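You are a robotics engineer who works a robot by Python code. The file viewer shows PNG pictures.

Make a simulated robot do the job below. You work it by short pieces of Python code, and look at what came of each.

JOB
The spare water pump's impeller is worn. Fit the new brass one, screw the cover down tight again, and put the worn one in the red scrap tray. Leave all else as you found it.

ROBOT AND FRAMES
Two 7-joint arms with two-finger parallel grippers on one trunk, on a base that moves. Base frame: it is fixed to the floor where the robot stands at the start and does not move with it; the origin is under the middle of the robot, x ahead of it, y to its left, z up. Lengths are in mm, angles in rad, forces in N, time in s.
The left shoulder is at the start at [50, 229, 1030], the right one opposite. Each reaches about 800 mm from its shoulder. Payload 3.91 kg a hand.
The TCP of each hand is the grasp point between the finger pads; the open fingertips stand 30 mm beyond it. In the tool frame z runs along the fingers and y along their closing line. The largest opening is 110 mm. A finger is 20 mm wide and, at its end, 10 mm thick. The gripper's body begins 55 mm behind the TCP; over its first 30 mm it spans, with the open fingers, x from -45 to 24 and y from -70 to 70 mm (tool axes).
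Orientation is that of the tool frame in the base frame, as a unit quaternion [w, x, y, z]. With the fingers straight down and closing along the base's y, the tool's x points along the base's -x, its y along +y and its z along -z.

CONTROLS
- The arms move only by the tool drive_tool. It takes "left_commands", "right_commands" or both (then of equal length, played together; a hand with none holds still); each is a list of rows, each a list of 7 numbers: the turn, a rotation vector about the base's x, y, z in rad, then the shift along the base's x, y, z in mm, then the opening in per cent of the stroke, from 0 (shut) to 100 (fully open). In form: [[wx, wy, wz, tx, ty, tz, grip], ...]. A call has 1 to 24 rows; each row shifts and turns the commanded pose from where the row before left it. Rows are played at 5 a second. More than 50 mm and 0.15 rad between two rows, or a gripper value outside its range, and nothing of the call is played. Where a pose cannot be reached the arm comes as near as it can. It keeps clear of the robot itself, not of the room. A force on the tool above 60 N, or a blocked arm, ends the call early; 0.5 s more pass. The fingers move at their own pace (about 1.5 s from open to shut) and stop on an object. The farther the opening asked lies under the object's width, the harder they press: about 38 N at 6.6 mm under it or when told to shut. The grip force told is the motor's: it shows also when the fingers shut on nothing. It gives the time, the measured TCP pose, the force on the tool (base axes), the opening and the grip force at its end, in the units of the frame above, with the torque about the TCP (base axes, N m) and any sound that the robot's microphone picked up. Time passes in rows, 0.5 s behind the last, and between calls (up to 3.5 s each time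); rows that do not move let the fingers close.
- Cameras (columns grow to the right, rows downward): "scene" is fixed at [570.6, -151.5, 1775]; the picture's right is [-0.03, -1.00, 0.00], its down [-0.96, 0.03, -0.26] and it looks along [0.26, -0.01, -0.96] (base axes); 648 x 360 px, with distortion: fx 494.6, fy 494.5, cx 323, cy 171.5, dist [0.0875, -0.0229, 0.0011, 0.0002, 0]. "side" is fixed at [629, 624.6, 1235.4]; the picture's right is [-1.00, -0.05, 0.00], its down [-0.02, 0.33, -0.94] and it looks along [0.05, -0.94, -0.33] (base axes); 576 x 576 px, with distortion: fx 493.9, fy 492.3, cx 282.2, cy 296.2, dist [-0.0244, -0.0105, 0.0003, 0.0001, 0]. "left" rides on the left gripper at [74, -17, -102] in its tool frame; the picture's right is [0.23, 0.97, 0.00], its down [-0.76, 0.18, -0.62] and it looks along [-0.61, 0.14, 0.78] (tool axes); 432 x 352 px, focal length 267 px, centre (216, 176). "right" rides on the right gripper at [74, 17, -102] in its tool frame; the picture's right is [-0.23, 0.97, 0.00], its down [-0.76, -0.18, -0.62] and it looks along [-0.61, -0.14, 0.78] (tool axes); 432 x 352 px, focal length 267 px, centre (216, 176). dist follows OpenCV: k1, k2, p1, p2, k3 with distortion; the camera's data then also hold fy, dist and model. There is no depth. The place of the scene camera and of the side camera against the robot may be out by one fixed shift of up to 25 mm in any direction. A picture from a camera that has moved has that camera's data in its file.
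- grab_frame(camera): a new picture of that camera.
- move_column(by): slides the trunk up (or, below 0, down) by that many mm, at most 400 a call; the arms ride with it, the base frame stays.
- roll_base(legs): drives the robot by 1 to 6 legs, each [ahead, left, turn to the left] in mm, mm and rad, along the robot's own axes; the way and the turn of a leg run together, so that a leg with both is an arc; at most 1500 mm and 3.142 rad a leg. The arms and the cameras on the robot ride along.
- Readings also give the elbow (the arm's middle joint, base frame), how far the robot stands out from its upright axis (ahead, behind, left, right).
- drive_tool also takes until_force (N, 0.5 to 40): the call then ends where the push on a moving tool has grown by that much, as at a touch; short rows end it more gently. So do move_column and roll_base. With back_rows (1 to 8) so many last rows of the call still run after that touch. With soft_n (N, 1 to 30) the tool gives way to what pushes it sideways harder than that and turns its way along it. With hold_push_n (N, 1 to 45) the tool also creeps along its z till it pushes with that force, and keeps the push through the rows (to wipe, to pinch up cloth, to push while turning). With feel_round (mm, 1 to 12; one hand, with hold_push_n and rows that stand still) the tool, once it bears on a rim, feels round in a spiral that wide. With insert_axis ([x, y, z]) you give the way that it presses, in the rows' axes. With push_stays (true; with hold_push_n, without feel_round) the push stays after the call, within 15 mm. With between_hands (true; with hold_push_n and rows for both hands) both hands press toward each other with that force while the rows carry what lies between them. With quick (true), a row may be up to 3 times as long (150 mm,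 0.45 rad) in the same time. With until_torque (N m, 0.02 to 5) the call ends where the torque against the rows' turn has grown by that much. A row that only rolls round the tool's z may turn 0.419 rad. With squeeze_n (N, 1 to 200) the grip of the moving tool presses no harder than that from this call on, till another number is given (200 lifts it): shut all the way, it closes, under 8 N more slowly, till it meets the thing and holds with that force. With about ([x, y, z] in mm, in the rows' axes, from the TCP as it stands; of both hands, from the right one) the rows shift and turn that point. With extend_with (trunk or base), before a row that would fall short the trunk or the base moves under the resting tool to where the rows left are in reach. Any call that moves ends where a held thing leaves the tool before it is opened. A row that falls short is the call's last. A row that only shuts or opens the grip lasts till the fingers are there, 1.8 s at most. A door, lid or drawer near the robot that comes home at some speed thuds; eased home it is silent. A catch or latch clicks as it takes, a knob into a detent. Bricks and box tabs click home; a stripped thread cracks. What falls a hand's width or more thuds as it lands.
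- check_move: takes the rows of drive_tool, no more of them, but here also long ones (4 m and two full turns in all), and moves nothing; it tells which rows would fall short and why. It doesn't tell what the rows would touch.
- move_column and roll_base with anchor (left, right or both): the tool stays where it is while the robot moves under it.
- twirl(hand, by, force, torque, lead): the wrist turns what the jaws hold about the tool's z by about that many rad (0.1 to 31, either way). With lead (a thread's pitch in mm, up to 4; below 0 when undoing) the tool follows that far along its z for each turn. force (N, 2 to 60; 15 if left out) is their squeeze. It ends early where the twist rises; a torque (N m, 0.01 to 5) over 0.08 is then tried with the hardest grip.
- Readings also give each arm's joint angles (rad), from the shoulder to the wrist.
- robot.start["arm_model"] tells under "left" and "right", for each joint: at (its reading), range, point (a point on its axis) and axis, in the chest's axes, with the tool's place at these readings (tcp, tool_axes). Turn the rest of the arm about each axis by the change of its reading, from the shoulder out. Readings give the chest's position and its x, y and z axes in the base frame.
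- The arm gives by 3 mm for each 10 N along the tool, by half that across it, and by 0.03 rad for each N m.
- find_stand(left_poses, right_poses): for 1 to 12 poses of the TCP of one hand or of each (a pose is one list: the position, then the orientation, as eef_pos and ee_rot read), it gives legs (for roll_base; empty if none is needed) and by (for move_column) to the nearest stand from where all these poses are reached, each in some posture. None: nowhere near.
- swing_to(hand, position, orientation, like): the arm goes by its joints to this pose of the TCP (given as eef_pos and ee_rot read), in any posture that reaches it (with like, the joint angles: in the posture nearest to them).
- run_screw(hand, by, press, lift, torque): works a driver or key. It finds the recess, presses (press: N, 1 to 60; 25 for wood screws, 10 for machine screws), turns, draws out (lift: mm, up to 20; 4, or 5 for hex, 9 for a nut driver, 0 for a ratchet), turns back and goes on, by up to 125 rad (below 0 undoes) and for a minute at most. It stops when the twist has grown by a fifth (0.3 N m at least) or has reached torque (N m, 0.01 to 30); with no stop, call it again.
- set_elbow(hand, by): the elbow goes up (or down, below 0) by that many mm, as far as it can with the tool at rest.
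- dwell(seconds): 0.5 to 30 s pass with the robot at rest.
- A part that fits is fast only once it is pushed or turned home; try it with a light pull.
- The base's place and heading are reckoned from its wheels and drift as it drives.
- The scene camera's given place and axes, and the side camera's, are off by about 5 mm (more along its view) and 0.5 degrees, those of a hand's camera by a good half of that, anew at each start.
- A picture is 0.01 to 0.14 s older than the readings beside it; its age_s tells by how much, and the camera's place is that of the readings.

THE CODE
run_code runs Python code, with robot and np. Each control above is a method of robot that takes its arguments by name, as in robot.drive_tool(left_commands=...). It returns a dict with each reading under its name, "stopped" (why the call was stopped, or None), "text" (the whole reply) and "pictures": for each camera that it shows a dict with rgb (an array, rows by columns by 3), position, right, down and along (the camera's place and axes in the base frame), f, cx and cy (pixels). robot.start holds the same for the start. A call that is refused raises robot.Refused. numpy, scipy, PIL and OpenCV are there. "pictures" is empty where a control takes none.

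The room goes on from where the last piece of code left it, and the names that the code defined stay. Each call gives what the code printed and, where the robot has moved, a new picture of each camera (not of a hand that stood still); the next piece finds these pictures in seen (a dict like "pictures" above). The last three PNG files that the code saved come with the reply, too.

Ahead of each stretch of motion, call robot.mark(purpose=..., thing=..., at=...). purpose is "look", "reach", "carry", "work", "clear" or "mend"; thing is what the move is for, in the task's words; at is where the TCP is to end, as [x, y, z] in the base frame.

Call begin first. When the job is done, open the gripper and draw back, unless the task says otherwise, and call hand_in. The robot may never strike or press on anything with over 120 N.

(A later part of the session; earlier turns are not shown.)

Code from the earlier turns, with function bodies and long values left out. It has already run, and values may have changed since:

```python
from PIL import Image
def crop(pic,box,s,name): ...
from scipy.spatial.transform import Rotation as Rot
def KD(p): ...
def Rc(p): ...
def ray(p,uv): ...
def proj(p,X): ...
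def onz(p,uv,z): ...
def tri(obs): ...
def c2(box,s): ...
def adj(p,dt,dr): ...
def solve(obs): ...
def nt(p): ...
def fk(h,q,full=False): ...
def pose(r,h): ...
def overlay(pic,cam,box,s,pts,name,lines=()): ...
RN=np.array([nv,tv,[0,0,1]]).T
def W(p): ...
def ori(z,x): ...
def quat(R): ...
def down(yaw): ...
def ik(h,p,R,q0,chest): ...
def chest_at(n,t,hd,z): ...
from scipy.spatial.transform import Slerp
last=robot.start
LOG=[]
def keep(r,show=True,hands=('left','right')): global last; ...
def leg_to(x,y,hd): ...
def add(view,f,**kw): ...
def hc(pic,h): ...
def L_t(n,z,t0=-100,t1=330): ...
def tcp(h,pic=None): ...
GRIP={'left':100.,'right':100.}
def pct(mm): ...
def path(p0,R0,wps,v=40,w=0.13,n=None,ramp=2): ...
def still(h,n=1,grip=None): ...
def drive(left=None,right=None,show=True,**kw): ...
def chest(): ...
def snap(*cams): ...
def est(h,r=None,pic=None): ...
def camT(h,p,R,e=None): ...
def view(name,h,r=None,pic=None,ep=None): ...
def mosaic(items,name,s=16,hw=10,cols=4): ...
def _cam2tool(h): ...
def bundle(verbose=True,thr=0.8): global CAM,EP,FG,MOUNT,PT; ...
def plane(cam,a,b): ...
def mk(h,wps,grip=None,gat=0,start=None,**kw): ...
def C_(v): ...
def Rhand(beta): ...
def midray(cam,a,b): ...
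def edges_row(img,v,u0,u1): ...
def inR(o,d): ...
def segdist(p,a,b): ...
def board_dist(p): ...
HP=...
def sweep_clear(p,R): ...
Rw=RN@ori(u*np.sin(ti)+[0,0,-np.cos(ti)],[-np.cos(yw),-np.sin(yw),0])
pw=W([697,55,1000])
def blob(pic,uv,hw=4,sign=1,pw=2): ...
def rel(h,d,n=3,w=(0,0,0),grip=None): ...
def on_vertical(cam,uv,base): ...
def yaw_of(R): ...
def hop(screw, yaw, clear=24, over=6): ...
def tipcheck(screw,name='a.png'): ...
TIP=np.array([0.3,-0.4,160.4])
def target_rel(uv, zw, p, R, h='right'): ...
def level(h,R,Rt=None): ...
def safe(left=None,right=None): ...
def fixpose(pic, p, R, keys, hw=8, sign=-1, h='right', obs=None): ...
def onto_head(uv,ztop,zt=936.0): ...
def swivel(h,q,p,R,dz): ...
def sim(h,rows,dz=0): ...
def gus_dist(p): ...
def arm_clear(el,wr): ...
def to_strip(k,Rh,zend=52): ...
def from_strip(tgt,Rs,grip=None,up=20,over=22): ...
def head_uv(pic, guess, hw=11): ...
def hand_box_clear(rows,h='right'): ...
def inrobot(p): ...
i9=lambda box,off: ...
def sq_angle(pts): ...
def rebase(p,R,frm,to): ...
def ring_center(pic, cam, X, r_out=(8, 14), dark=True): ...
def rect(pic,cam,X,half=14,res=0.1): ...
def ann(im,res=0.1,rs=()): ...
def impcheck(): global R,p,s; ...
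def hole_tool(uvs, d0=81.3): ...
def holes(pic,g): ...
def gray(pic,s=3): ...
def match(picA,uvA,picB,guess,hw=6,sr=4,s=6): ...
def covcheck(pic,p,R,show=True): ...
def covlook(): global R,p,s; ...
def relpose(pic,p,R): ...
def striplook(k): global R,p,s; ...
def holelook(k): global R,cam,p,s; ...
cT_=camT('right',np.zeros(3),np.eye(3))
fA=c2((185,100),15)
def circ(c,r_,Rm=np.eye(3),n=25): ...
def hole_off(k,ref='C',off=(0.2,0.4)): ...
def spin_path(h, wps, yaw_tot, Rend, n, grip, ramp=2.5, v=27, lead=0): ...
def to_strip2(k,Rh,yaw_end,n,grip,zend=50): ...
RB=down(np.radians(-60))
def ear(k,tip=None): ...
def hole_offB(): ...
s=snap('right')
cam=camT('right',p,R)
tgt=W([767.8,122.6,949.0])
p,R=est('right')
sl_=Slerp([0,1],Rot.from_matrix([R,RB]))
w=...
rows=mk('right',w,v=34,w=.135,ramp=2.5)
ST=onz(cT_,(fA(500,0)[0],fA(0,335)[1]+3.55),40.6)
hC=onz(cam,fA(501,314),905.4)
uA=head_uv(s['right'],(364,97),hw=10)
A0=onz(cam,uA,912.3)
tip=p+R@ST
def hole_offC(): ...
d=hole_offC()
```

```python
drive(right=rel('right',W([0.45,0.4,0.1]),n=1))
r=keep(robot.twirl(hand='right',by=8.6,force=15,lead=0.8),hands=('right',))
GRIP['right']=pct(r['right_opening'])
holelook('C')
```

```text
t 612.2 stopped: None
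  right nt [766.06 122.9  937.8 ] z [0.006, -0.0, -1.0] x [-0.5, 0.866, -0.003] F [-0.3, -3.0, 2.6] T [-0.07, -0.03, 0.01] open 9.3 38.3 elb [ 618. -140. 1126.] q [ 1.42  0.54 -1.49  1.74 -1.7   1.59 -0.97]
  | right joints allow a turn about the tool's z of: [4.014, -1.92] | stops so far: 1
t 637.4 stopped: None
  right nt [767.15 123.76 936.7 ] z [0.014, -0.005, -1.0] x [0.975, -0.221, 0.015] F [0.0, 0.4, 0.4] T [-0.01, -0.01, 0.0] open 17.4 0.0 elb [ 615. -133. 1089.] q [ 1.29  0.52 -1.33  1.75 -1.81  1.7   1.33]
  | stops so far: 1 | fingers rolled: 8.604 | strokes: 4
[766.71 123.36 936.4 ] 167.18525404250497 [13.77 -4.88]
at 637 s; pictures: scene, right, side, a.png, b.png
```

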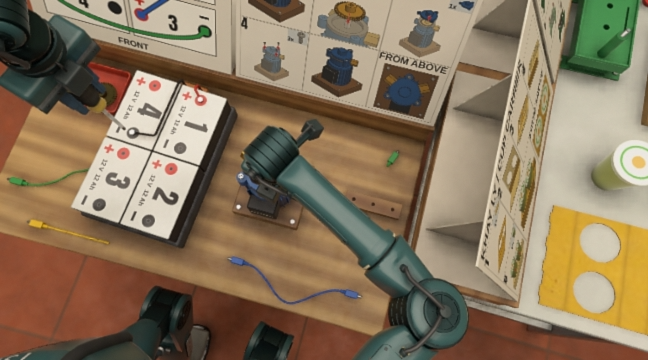

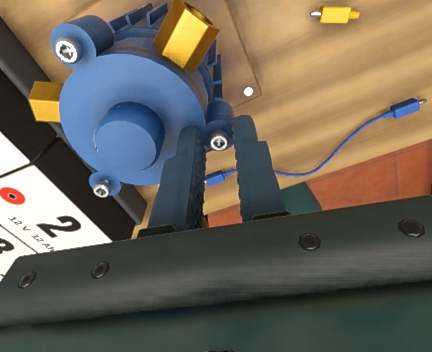

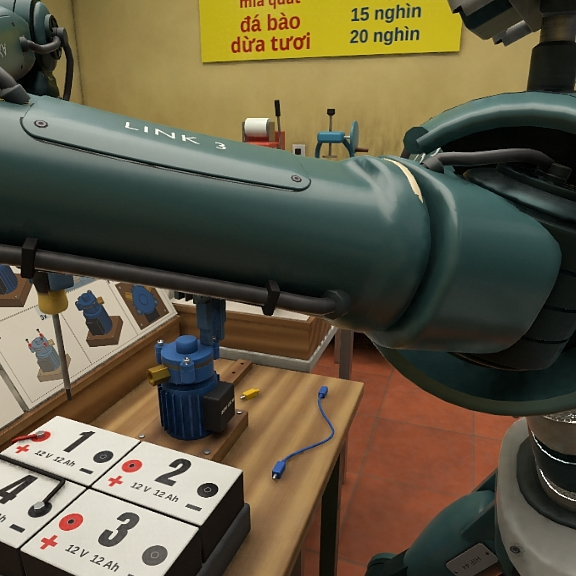

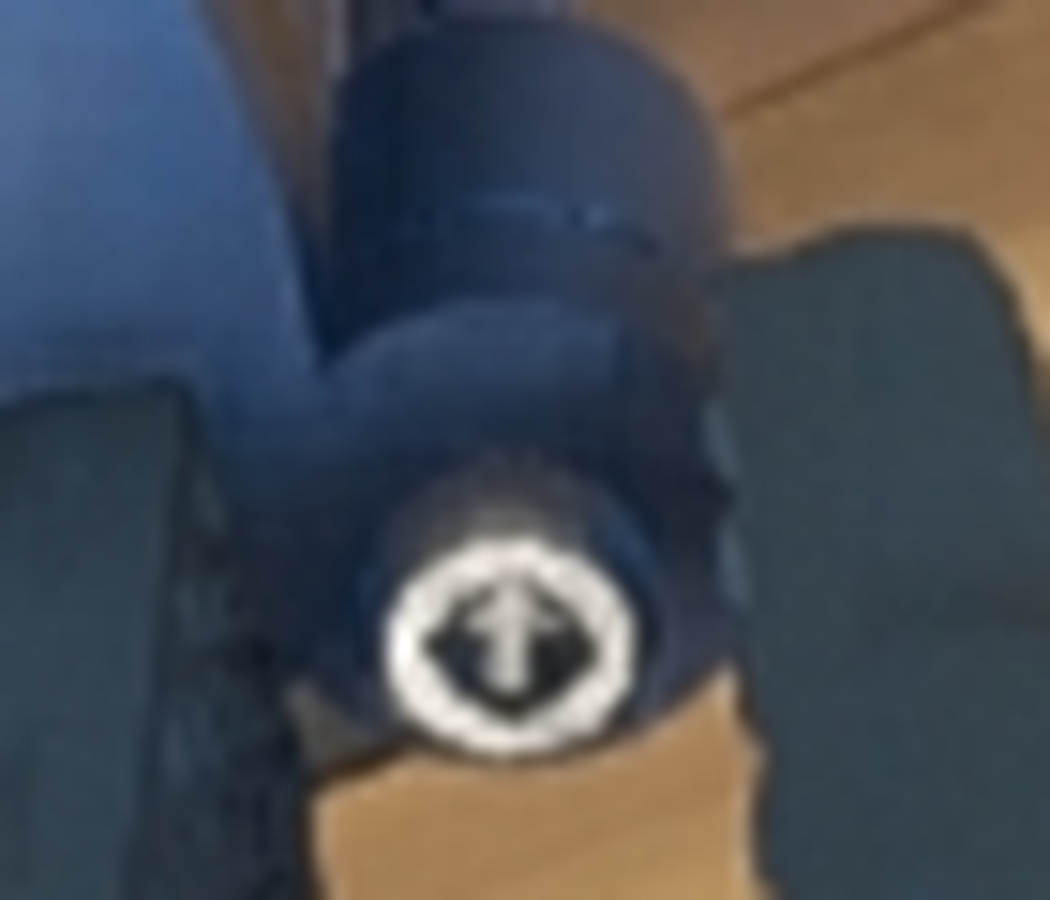

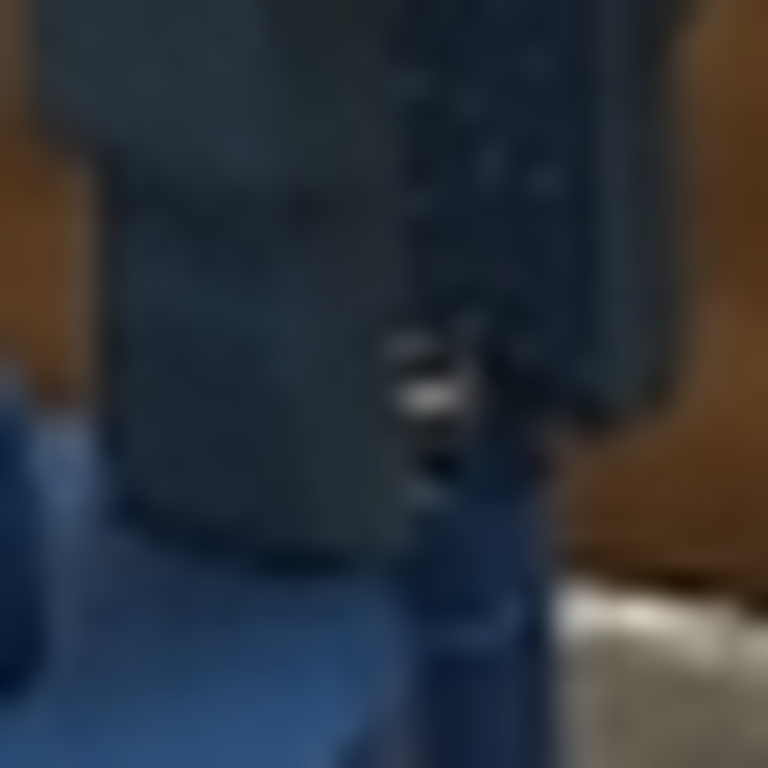

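```python
for i,r in enumerate(LOG):
    if 'left_eef_pos' in r and 20<r['clock']<215:
        pL,RL=pose(r,'left'); known=('left_','right_','clock','trunk travel','robot x','stands out','chest ','stops so','left joints','right joints')
        ex=[l for l in r['text'].split('\n') if not l.startswith(known)]
        print(r['clock'],'L',nt(pL).round(1),'yaw',round(np.degrees(yaw_of(RL))),'z',(RN.T@RL[:,2]).round(3),'q7',r['left_joint angles'][6],'R',nt(r['right_eef_pos']).round(),ex)
print(nt(pw),RN.T@Rw)
sl=snap('left')['left']; crop(sl,(170,40,260,130),10,'a.png')
pL,RL=est('left',pic=sl); print(nt(pL),np.degrees(yaw_of(RL)),last['left_joint angles'],proj(camT('left',pL,RL),pL+RL@TIP))
```

```text
20.6 L [ 740.6  326.5 1227.6] yaw -3 z [ 0.   -0.15 -0.99] q7 -1.929 R [932. 162. 825.] []
24.1 L [ 760.   315.1 1149.2] yaw 0 z [ 0.   -0.7  -0.71] q7 -2.04 R [ 760.  227. 1088.] []
25.8 L [ 760.3  244.7 1078.4] yaw -3 z [-0.06 -0.72 -0.69] q7 -2.037 R [ 760.  227. 1088.] []
26.7 L [ 761.8  244.3 1078.8] yaw -3 z [-0.06 -0.71 -0.7 ] q7 -2.037 R [ 760.  227. 1089.] []
27.3 L [ 761.8  243.9 1078.9] yaw -3 z [-0.06 -0.71 -0.7 ] q7 -2.037 R [ 760.  227. 1089.] []
30.6 L [ 768.1  203.4 1096.3] yaw 0 z [ 0.01 -0.01 -1.  ] q7 -1.78 R [ 696.   56. 1000.] []
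31.6 L [ 768.3  205.6 1077.3] yaw 0 z [ 0.01 -0.01 -1.  ] q7 -1.77 R [ 696.   56. 1000.] []
91.4 L [ 767.1  206.2 1076.8] yaw -102 z [ 0.   -0.01 -1.  ] q7 2.728 R [ 696.   56. 1000.] ['turned: -17.767']
95.6 L [ 766.5  122.  1077.3] yaw -17 z [ 0. -0. -1.] q7 -2.049 R [ 696.   56. 1000.] []
152.3 L [ 766.5  123.5 1074.9] yaw -118 z [ 0.  0. -1.] q7 2.449 R [ 696.   56. 1000.] ['turned: -9.303']
156.1 L [ 839.4  162.3 1075.8] yaw -6 z [-0.  0. -1.] q7 -2.11 R [ 696.   56. 1000.] []
211.4 L [ 837.5  164.9 1076.5] yaw -106 z [ 0. -0. -1.] q7 2.419 R [ 696.   56. 1000.] ['turned: -9.303']
214.3 L [ 788.5  407.7 1118.6] yaw -106 z [ 0. -0. -1.] q7 2.377 R [766. 122. 953.] []
[ 697.   55. 1000.] [[-0.73  0.67  0.11]
 [ 0.6   0.56  0.56]
 [ 0.32  0.48 -0.82]]
[ 784.51  412.33 1118.79] -105.79762689313498 [1.874, 0.759, -1.51, 1.731, -1.302, 1.796, 2.379] [213.44  64.69]
at 637 s; pictures: a.png
```

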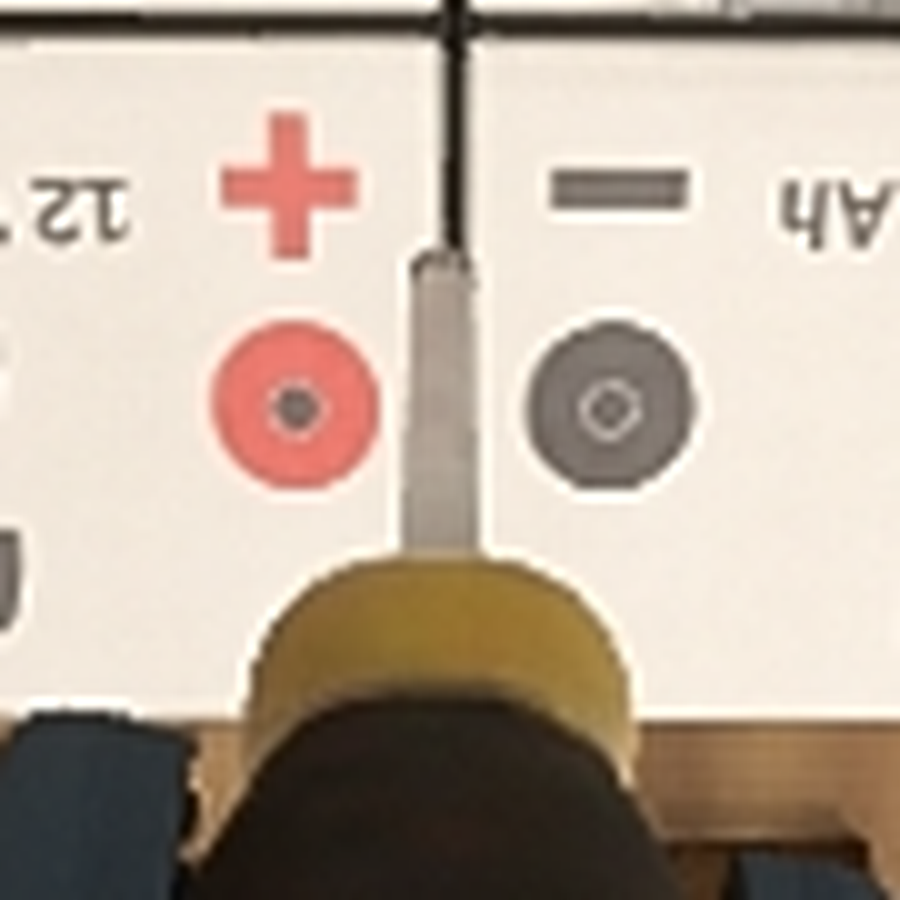

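```python
p,R=est('right'); tot=(yaw_of(Rw)-yaw_of(R))%(2*np.pi)
rowsR=spin_path('right',[p+[0,0,14],p+W([-2,-2,32]),W([725,82,992]),pw],tot,Rw,21,pct(50))
for i in range(3): rowsR[i][6]=float(pct(20))
print(tot,max(np.linalg.norm(r_[:3]) for r_ in rowsR),sim('right',rowsR))
SA=W([837.5,163.9,912.3]); SB=W([767.2,204.6,912.5]); SC=W([767.0,123.2,912.6])
pL,RL=est('left'); RLt=down(np.radians(-100)); gL=SA+[0,0,6]-RLt@TIP
rowsL=mk('left',[(gL+W([-6,50,36]),RLt),(gL+[0,0,18],RLt),(gL,RLt)],v=28,ramp=2.5)
print(len(rowsL)); rowsL=still('left',23-len(rowsL))+rowsL
def gap(rowsL,rowsR):
    pl,Rl=est('left'); pr,Rr=est('right'); out=[]
    HL=np.array([x*[1,-1,1] for x in HP]+[[0,0,z] for z in range(40,161,20)],float)
    HR=np.array(list(HP)+[[0,30,30],[0,-30,30],[0,30,0],[0,-30,0],[60,17,-102]],float)
    for i in range(max(len(rowsL),len(rowsR))):
        if i<len(rowsL): pl=pl+rowsL[i][3:6]; Rl=Rot.from_rotvec(rowsL[i][:3]).as_matrix()@Rl
        if i<len(rowsR): pr=pr+rowsR[i][3:6]; Rr=Rot.from_rotvec(rowsR[i][:3]).as_matrix()@Rr
        out.append(int(np.linalg.norm((pl+HL@Rl.T)[:,None]-(pr+HR@Rr.T)[None],axis=2).min()))
    return out
print(gap(rowsL,rowsR),safe(left=rowsL,right=rowsR))
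pp,RR=est('right')
for r_ in rowsR:
    pp=pp+r_[3:6]; RR=Rot.from_rotvec(r_[:3]).as_matrix()@RR; print(nt(pp).round(),round(np.degrees(yaw_of(RR))),'tips',nt(pp+RR@[0,35*r_[6]/45,30]).round(),nt(pp+RR@[0,-35*r_[6]/45,30]).round())
```

```text
2.6755246890530318 0.1327903537747644 min clearance to board 37, ik err 0.0, elbow [ 466. -260. 1102.] q [ 1.06  1.15 -1.    2.14 -1.38  1.23 -1.54]
13
[200, 204, 209, 216, 225, 234, 239, 246, 242, 240, 233, 219, 200, 185, 177, 175, 172, 172, 163, 145, 127, 120, 117] True
[767. 123. 938.] 171 tips [765. 110. 908.] [769. 138. 908.]
[767. 123. 942.] 178 tips [767. 111. 912.] [768. 139. 913.]
[767. 123. 949.] -174 tips [769. 112. 918.] [766. 140. 920.]
[766. 123. 957.] -167 tips [775.  92. 924.] [759. 160. 930.]
[766. 122. 964.] -160 tips [779.  93. 931.] [754. 159. 939.]
[764. 121. 970.] -153 tips [782.  95. 936.] [749. 157. 945.]
[762. 119. 974.] -145 tips [784.  96. 939.] [743. 153. 949.]
[758. 115. 977.] -138 tips [784.  96. 943.] [736. 147. 953.]
[754. 111. 980.] -131 tips [783.  96. 947.] [728. 140. 956.]
[749. 105. 983.] -123 tips [780.  96. 951.] [721. 132. 958.]
[743. 100. 985.] -116 tips [777.  95. 954.] [713. 124. 960.]
[737.  94. 988.] -108 tips [773.  94. 958.] [706. 115. 961.]
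[731.  88. 990.] -100 tips [768.  93. 962.] [699. 106. 962.]
[726.  83. 992.] -92 tips [764.  93. 966.] [693.  97. 962.]
[721.  78. 993.] -84 tips [759.  93. 971.] [689.  89. 962.]
[716.  74. 995.] -75 tips [753.  93. 975.] [685.  81. 962.]
[711.  69. 997.] -67 tips [747.  93. 979.] [681.  74. 962.]
[706.  64. 998.] -59 tips [740.  92. 983.] [678.  66. 961.]
[701.  59. 999.] -51 tips [733.  91. 987.] [676.  59. 960.]
[ 698.   56. 1000.] -43 tips [727.  91. 991.] [676.  54. 959.]
[ 697.   55. 1000.] -40 tips [724.  92. 992.] [676.  52. 959.]
at 637 s; pictures: scene, side
```

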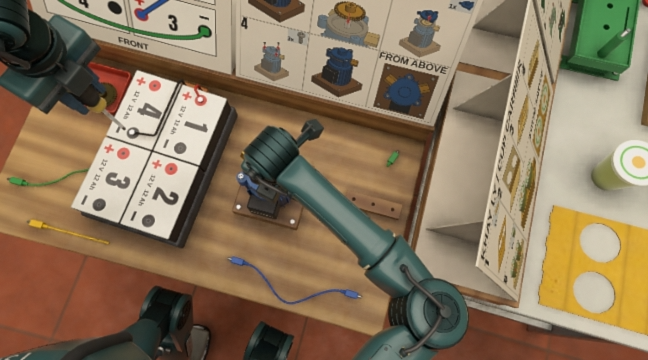

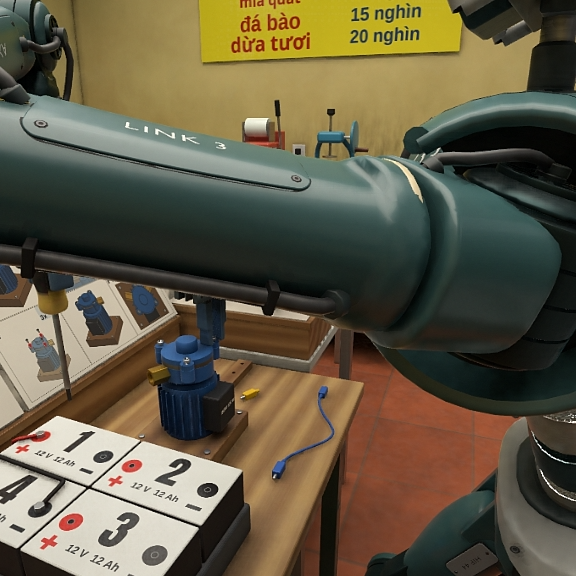

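```python
print([nt(r['right_elbow']).round() for r in LOG if 'right_elbow' in r and 30<r['clock']<100])
for i in range(8): rowsR[i][6]=float(pct(20))
robot.mark(purpose='carry',thing='screwdriver onto the far cover screw',at=[float(x) for x in gL])
drive(left=rowsL,right=rowsR)
s=tipcheck(SA)
```

```text
[array([ 470., -269., 1134.]), array([ 469., -268., 1137.]), array([ 470., -268., 1133.]), array([ 470., -268., 1133.])]
t 642.3 stopped: None
  left nt [ 838.24  163.96 1079.  ] z [0.0, 0.0, -1.0] x [0.177, 0.984, 0.0] F [1.1, -0.1, 0.0] T [0.0, -0.01, -0.02] open 28.9 38.3 elb [ 687.  421. 1228.] q [ 1.79 -0.05 -1.57  0.97 -1.38  1.68  2.5 ]
  right nt [696.56  54.44 999.8 ] z [0.111, 0.56, -0.821] x [-0.734, 0.603, 0.312] F [0.0, 0.2, -0.8] T [0.0, 0.0, 0.02] open 50.1 0.0 elb [ 467. -260. 1096.] q [ 1.04  1.14 -0.98  2.14 -1.39  1.24 -1.54]
  | left joints allow a turn about the tool's z of: [5.411, -0.524] | right joints allow a turn about the tool's z of: [4.538, -1.396] | stops so far: 1
tip - screw (model) [0.02 0.6  6.04]
at 642 s; pictures: scene, right, left, side, a.png
```

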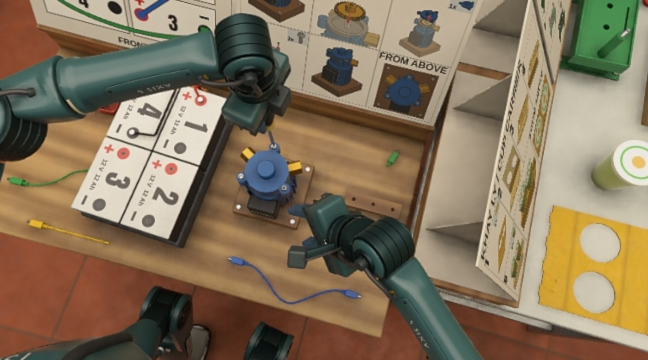

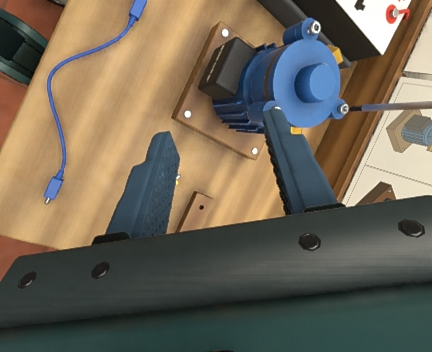

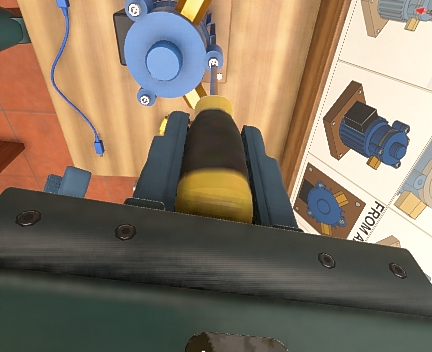

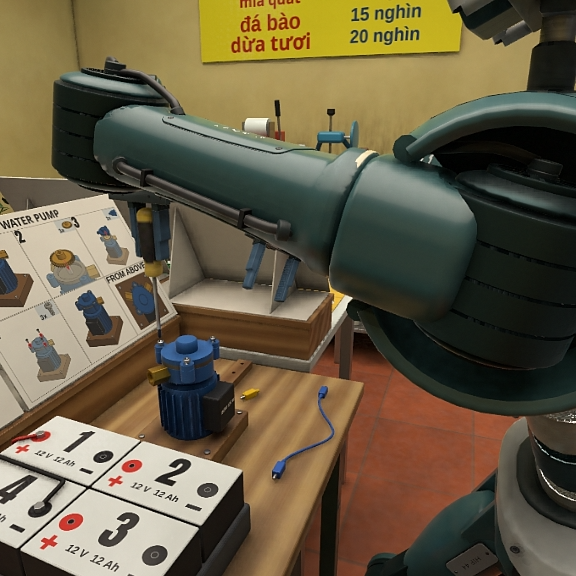

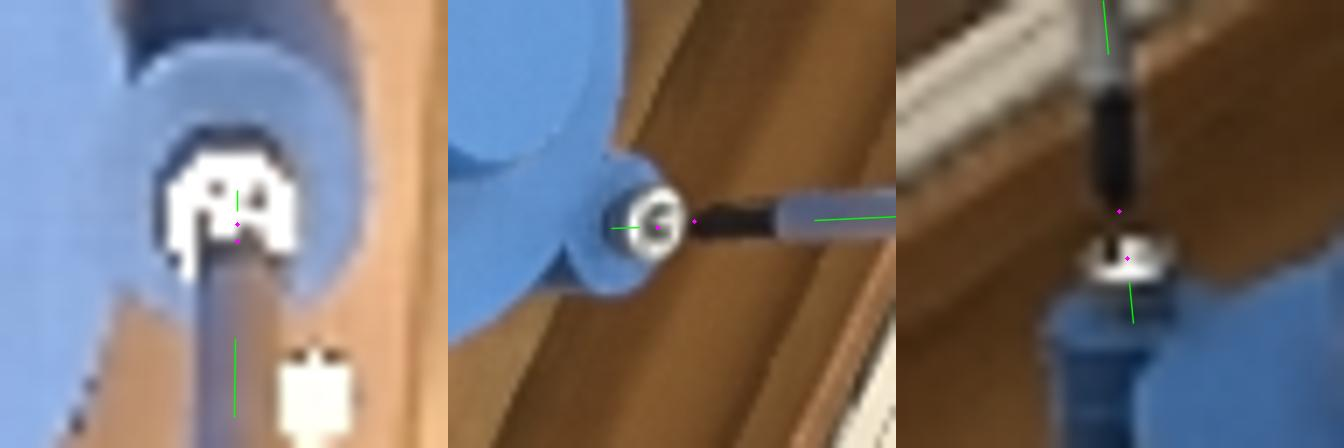

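```python
robot.mark(purpose='work',thing='tighten the far cover screw',at=[float(x) for x in gL-[0,0,10]])
r=keep(robot.run_screw(hand='left',by=32,press=10,lift=4),hands=('left',))
s=tipcheck(PT['scrA'])
```

```text
t 693.9 stopped: None
  left nt [ 838.5   164.46 1073.7 ] z [0.006, -0.002, -1.0] x [-0.976, 0.219, -0.006] F [0.1, 0.0, -0.7] T [0.03, -0.01, 0.01] open 28.9 38.0 elb [ 689.  422. 1215.] q [ 1.73 -0.05 -1.48  0.98 -1.49  1.73 -2.24]
  | stops so far: 1 | turned: 17.418
tip - screw (model) [0.96 0.62 3.82]
at 694 s; pictures: scene, left, side, a.png
```

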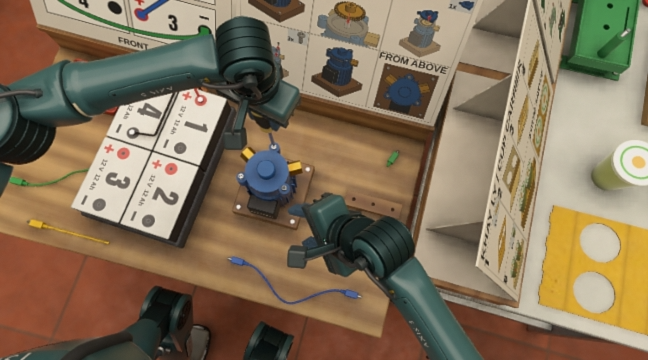

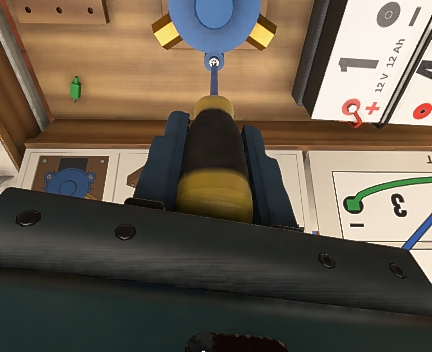

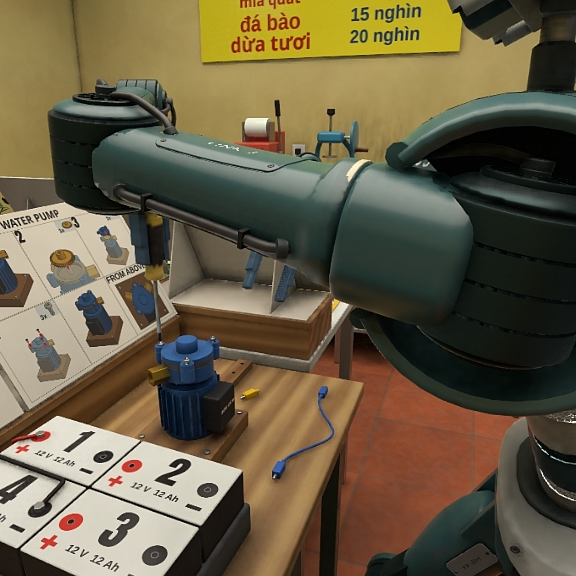

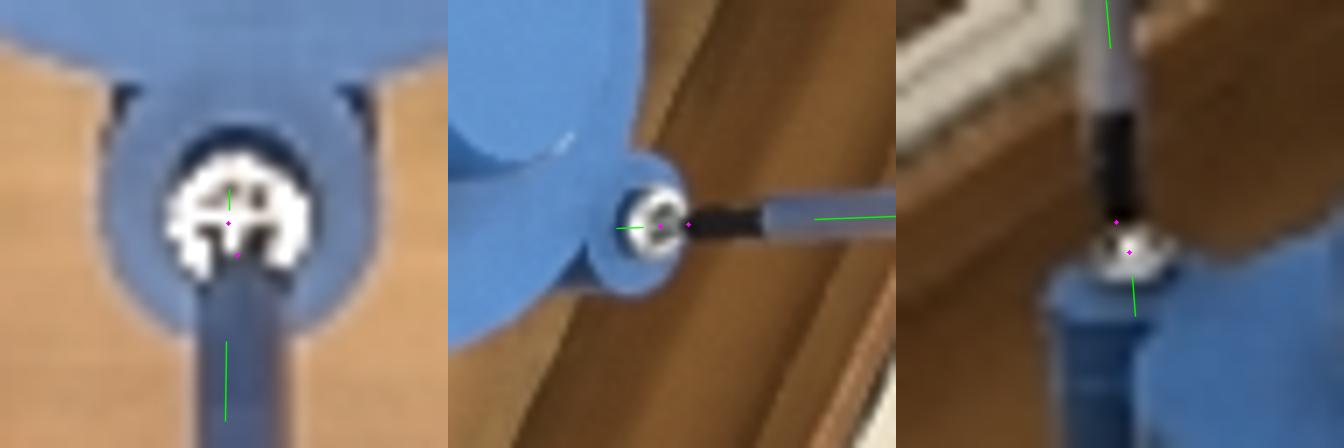

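```python
r=keep(robot.run_screw(hand='left',by=16,press=10,lift=4),hands=('left',))
print(r['text'])
s=tipcheck(PT['scrA'])
```

```text
t 711.2 stopped: the twist has grown
  left nt [ 837.37  163.38 1066.6 ] z [0.009, 0.002, -1.0] x [-0.488, -0.873, -0.006] F [0.2, 0.2, -1.6] T [-0.04, -0.07, 0.01] open 28.9 37.6 elb [ 691.  423. 1212.] q [ 1.74 -0.04 -1.51  1.   -1.47  1.7  -0.95]
  | stops so far: 1 | turned: 4.904 | stopped: the twist has grown
clock: 711.2
left_eef_pos: [848.7, -87.1, 1066.6]
left_ee_rot: [0.004, -0.374, 0.928, -0.002]
left_contact_force: [0.2, 0.2, -1.6]
left_ft_torque: [-0.04, -0.07, 0.01]
left_opening: 28.9
left_finger_force: 37.6
left_joint angles: [1.738, -0.044, -1.51, 1.005, -1.468, 1.705, -0.946]
left_elbow: [783.9, 203.7, 1211.6]
right_eef_pos: [682.5, -150.3, 999.9]
right_ee_rot: [-0.014, 0.486, 0.821, 0.299]
right_contact_force: [0.1, 0.4, 0.0]
right_ft_torque: [0.0, 0.02, 0.01]
right_opening: 50.1
right_finger_force: 0.1
right_joint angles: [1.044, 1.14, -0.981, 2.14, -1.388, 1.244, -1.534]
right_elbow: [371.8, -384.7, 1101.0]
trunk travel left (down, up): [-383.0, 120.0]
robot x, y, heading: [385.2, 149.3, -0.366]
stands out: [578.0, 295.0, 295.0, 573.0]
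chest position: [384.2, 150.8, 1162.6]
chest axes: [[0.9328, -0.3604, 0.0], [0.3604, 0.9328, 0.0], [0.0, 0.0, 1.0]]
stops so far: 1
turned: 4.904
stopped: the twist has grown
tip - screw (model) [ 1.19  0.35 -2.64]
at 711 s; pictures: scene, left, side, a.png
```

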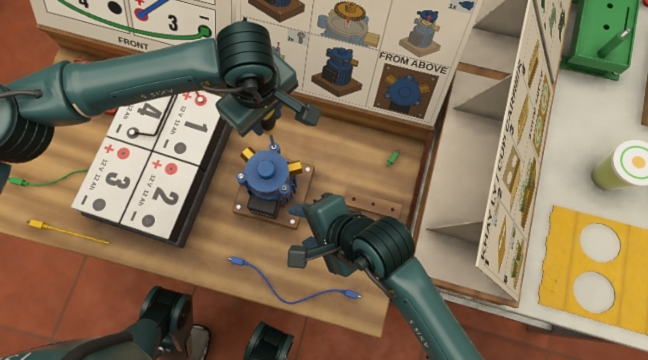

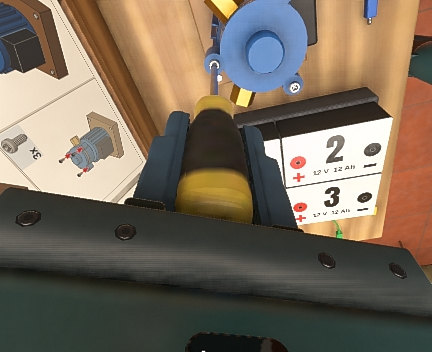

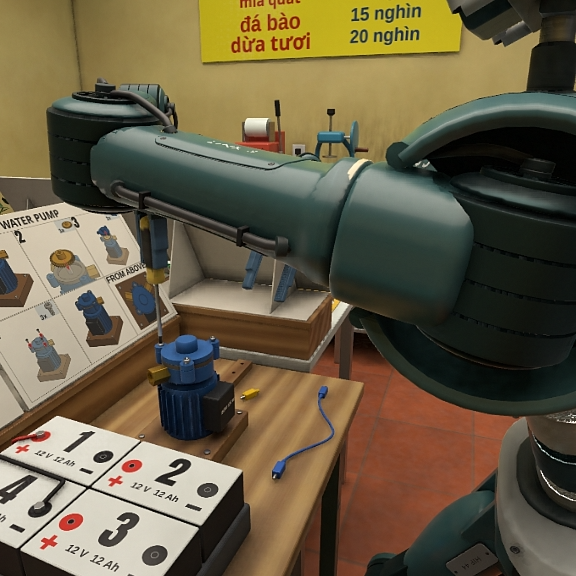

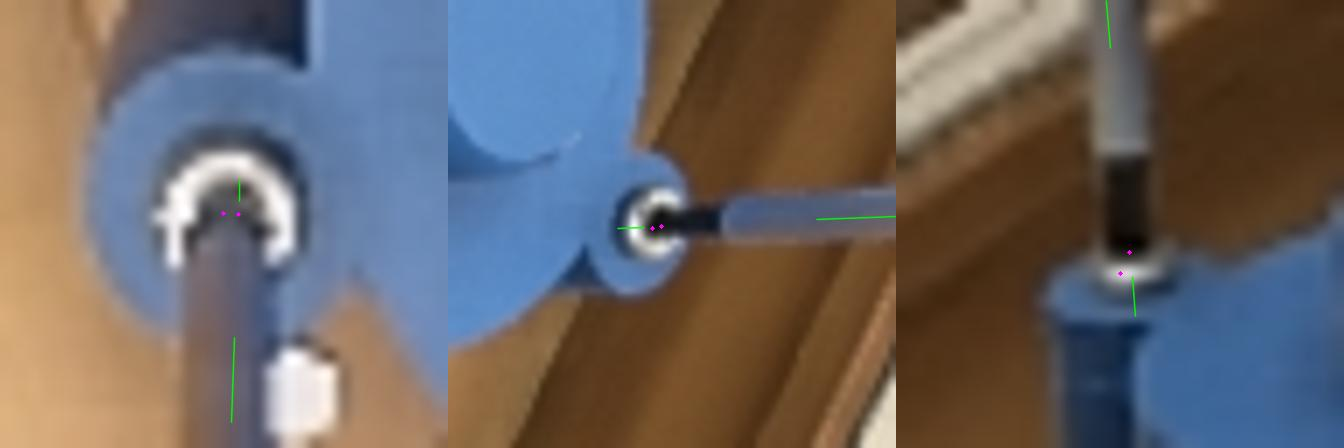

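```python
pL,RL=est('left'); y0=yaw_of(RL); z=RL[:,2]
rows=still('left',3)+[[float(a) for a in z*0.035]+[0,0,0,0] for _ in range(10)]
r=drive(left=rows,hold_push_n=16,until_torque=0.6)
print('turned',y0-yaw_of(pose(r,'left')[1]))
s=tipcheck(PT['scrA'])
```

```text
t 715.8 stopped: None
  left nt [ 837.33  164.2  1067.9 ] z [0.006, 0.001, -1.0] x [-0.745, -0.667, -0.005] F [-0.4, 0.7, 14.8] T [0.11, 0.15, 0.49] open 28.9 37.3 elb [ 689.  420. 1211.] q [ 1.73 -0.05 -1.5   0.99 -1.47  1.71 -1.29]
  | left joints allow a turn about the tool's z of: [1.571, -4.363] | stops so far: 1
turned 0.331337092215101
tip - screw (model) [ 0.4   0.69 -2.33]
at 716 s; pictures: scene, left, side, a.png
```

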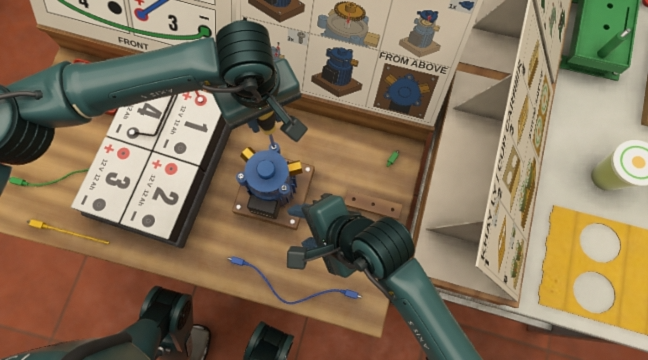

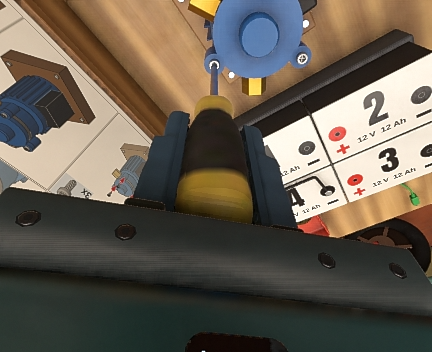

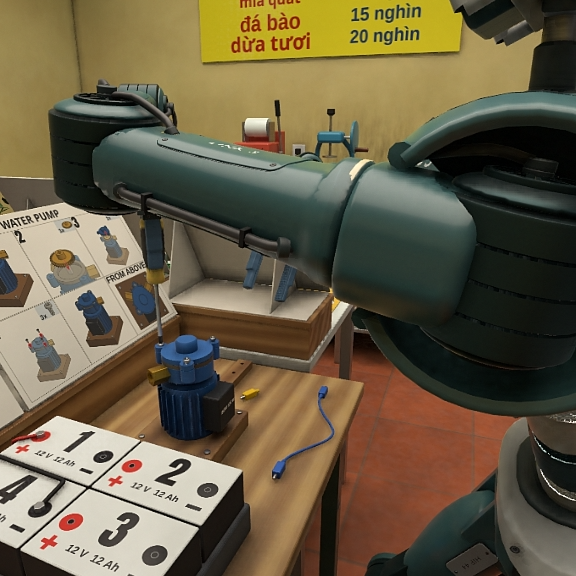

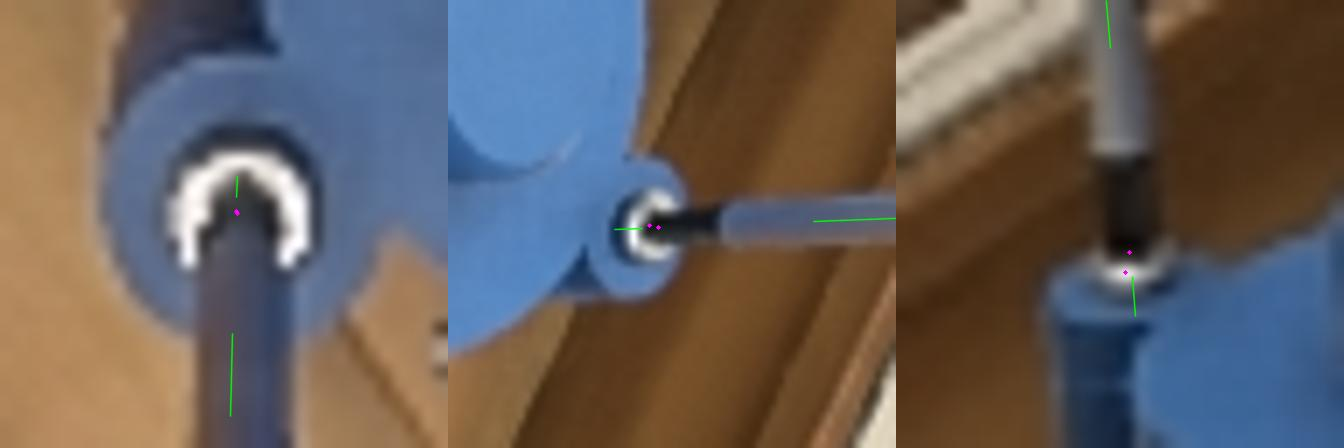

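```python
pL,RL=est('left'); y0=yaw_of(RL); z=RL[:,2]; before=snap('right','left')
rows=[[float(a) for a in z*0.03]+[0,0,0,0] for _ in range(5)]
r=drive(left=rows,hold_push_n=18,until_torque=0.25)
print('turned',y0-yaw_of(pose(r,'left')[1]))
s=tipcheck(PT['scrA'])
Image.fromarray(np.hstack([np.array(Image.fromarray(x['left']['rgb']).crop((165,85,265,225)).resize((600,840),Image.LANCZOS)) for x in (before,s)])).save('b.png')
Image.fromarray(np.hstack([np.array(Image.fromarray(x['right']['rgb']).crop((325,90,375,130)).resize((600,480),Image.LANCZOS)) for x in (before,s)])).save('c.png')
```

```text
t 717.1 stopped: None
  left nt [ 836.79  164.25 1067.9 ] z [0.006, 0.001, -1.0] x [-0.837, -0.548, -0.006] F [-1.3, 0.7, 16.4] T [0.07, 0.11, 0.6] open 28.9 38.4 elb [ 692.  424. 1215.] q [ 1.73 -0.05 -1.5   1.   -1.48  1.71 -1.43]
  | left joints allow a turn about the tool's z of: [1.396, -4.363] | stops so far: 1
turned 0.15055542456474946
tip - screw (model) [-0.48 -0.11 -2.58]
at 717 s; pictures: scene, left, side, a.png, b.png, c.png
```

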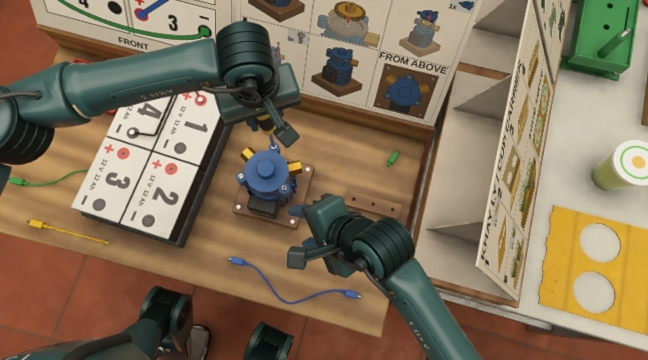

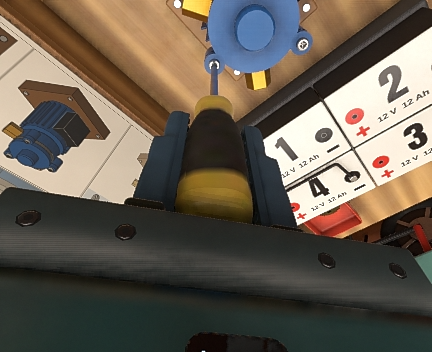

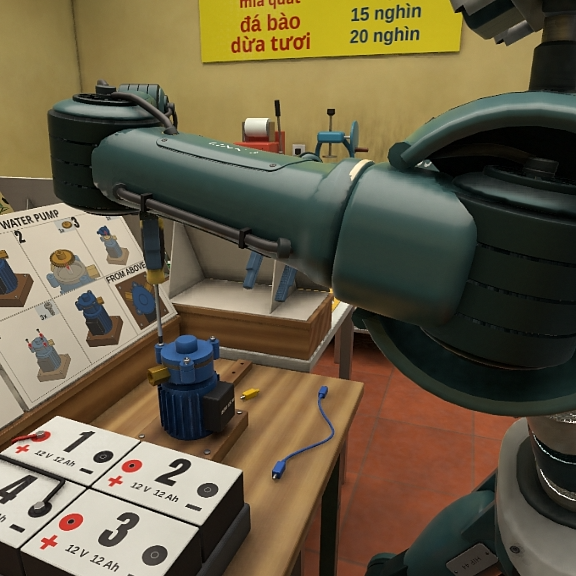

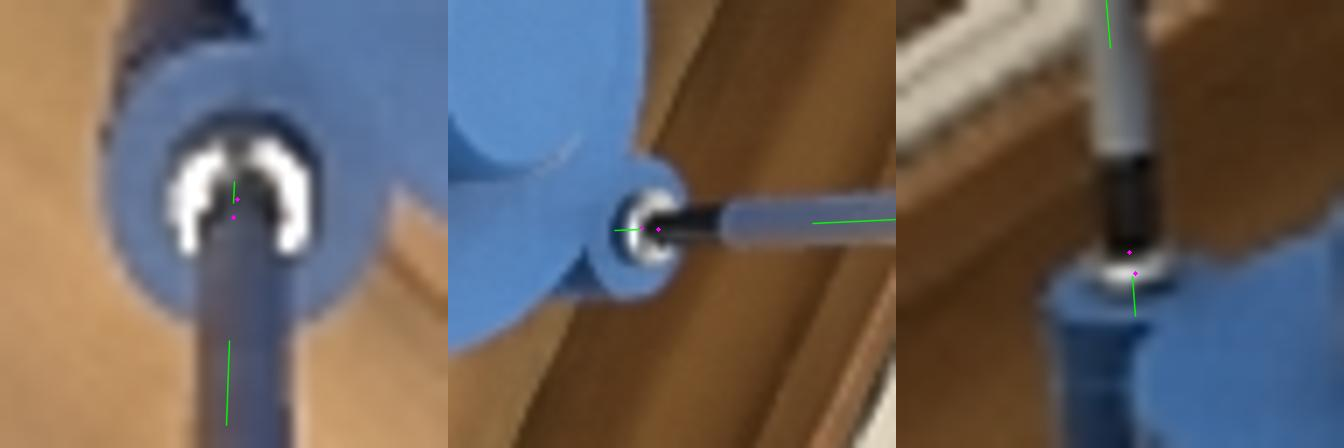

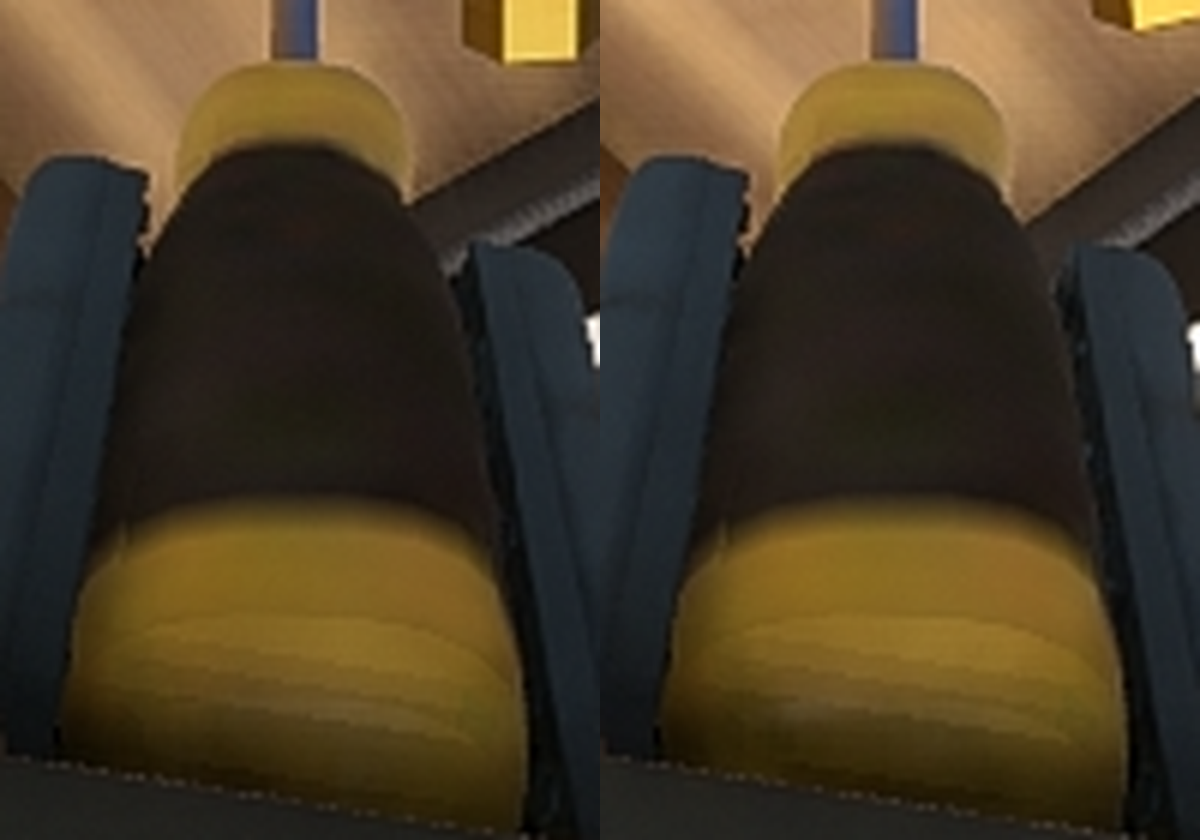

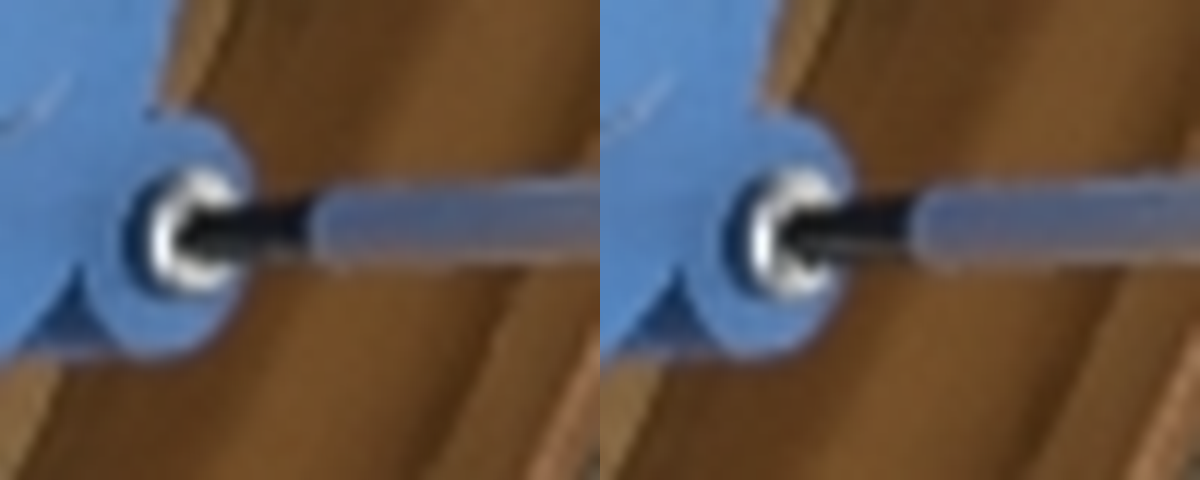

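```python
def hop2(screw,yaw,clear=26,over=6,q_end=2.4):
    p,R=est('left'); Rt=down(yaw); goal=screw+[0,0,over]-Rt@TIP
    q7=last['left_joint angles'][6]; tot=(yaw-yaw_of(R)); tot-=2*np.pi*np.round((q7+tot-q_end)/(2*np.pi))
    z=np.array([0,0,1.]); tilt=Rot.from_matrix(Rt@(Rot.from_rotvec(z*tot).as_matrix()@R).T).as_rotvec()
    sag=np.array([0,0,0.3*max(0,last['left_contact_force'][2])])     # the commanded pose lies this much under the pressed one
    out=[[0,0,.012,0,0,sag[2]+1.5,0],[0,0,0,0,0,8.5,0]]; p1=p+[0,0,10]; tot-=.012
    top=goal+[0,0,clear-over]
    a=path(p1,np.eye(3),[(np.r_[p[:2],top[2]-4],np.eye(3)),(top,np.eye(3))],v=16,ramp=1.2); b=path(top,np.eye(3),[(goal,np.eye(3))],v=9,ramp=1)
    m=len(a)+len(b); per=np.clip(tot/m,-.145,.145); rest=tot-per*m; k=int(np.ceil(abs(rest)/.41-1e-9))
    rows=out+[[0,0,per]+r_[3:]+[0] for r_ in a]+[[0,0,rest/k,0,0,0,0] for _ in range(k)]+[list(tilt/len(b)+[0,0,per])+r_[3:]+[0] for r_ in b]
    return [[float(x) for x in r_] for r_ in rows],goal,q7+tot
rows,goal,q=hop2(SC,np.radians(-116)); print(len(rows),q,safe(left=rows),gap(rows,[]))
pp,RR=est('left')
for r_ in rows:
    pp=pp+r_[3:6]; RR=Rot.from_rotvec(r_[:3]).as_matrix()@RR; print(nt(pp+RR@TIP).round(),round(np.degrees(yaw_of(RR))))
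```

```text
19 2.2328534253750254 True [105, 110, 117, 127, 127, 125, 112, 93, 70, 60, 60, 59, 59, 59, 58, 59, 58, 59, 59]
[837. 164. 913.] 34
[837. 164. 922.] 34
[837. 164. 930.] 42
[837. 164. 940.] 51
[834. 162. 941.] 59
[825. 157. 942.] 67
[813. 150. 943.] 76
[797. 141. 943.] 84
[777. 129. 944.] 92
[768. 124. 944.] 100
[768. 124. 944.] 122
[767. 124. 944.] 145
[767. 124. 944.] 167
[766. 124. 944.] -171
[766. 123. 944.] -149
[766. 123. 940.] -141
[766. 123. 934.] -133
[767. 123. 927.] -124
[767. 123. 924.] -116
at 717 s; pictures: scene, side
```

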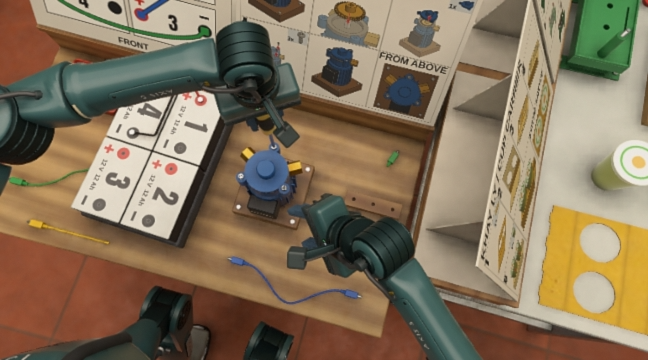

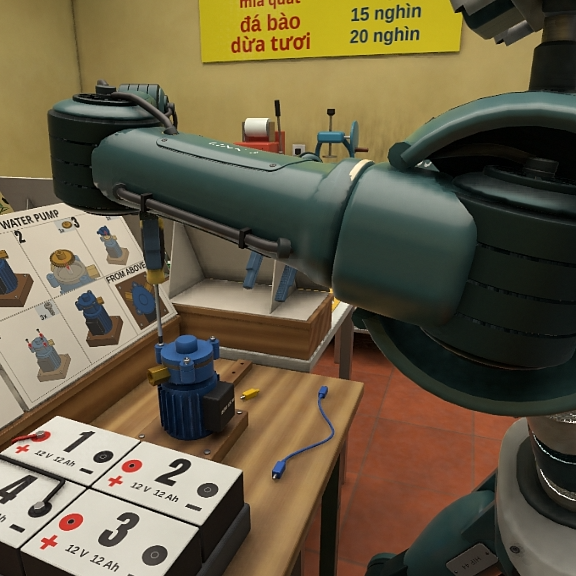

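```python
robot.mark(purpose='carry',thing='screwdriver onto the near-right cover screw',at=[float(x) for x in goal])
drive(left=rows)
s=tipcheck(SC)
crop(s['right'],(325,90,365,130),14,'b.png')
```

```text
t 721.4 stopped: None
  left nt [ 768.1   121.33 1073.6 ] z [0.001, -0.002, -1.0] x [0.455, 0.891, -0.001] F [-0.2, -0.4, -0.7] T [-0.02, 0.01, -0.03] open 28.9 38.0 elb [ 678.  411. 1255.] q [ 1.87 -0.09 -1.65  1.18 -1.25  1.58  2.44]
  | left joints allow a turn about the tool's z of: [5.411, -0.524] | stops so far: 1
tip - screw (model) [ 0.36 -1.48  1.32]
at 721 s; pictures: scene, left, side, a.png, b.png
```

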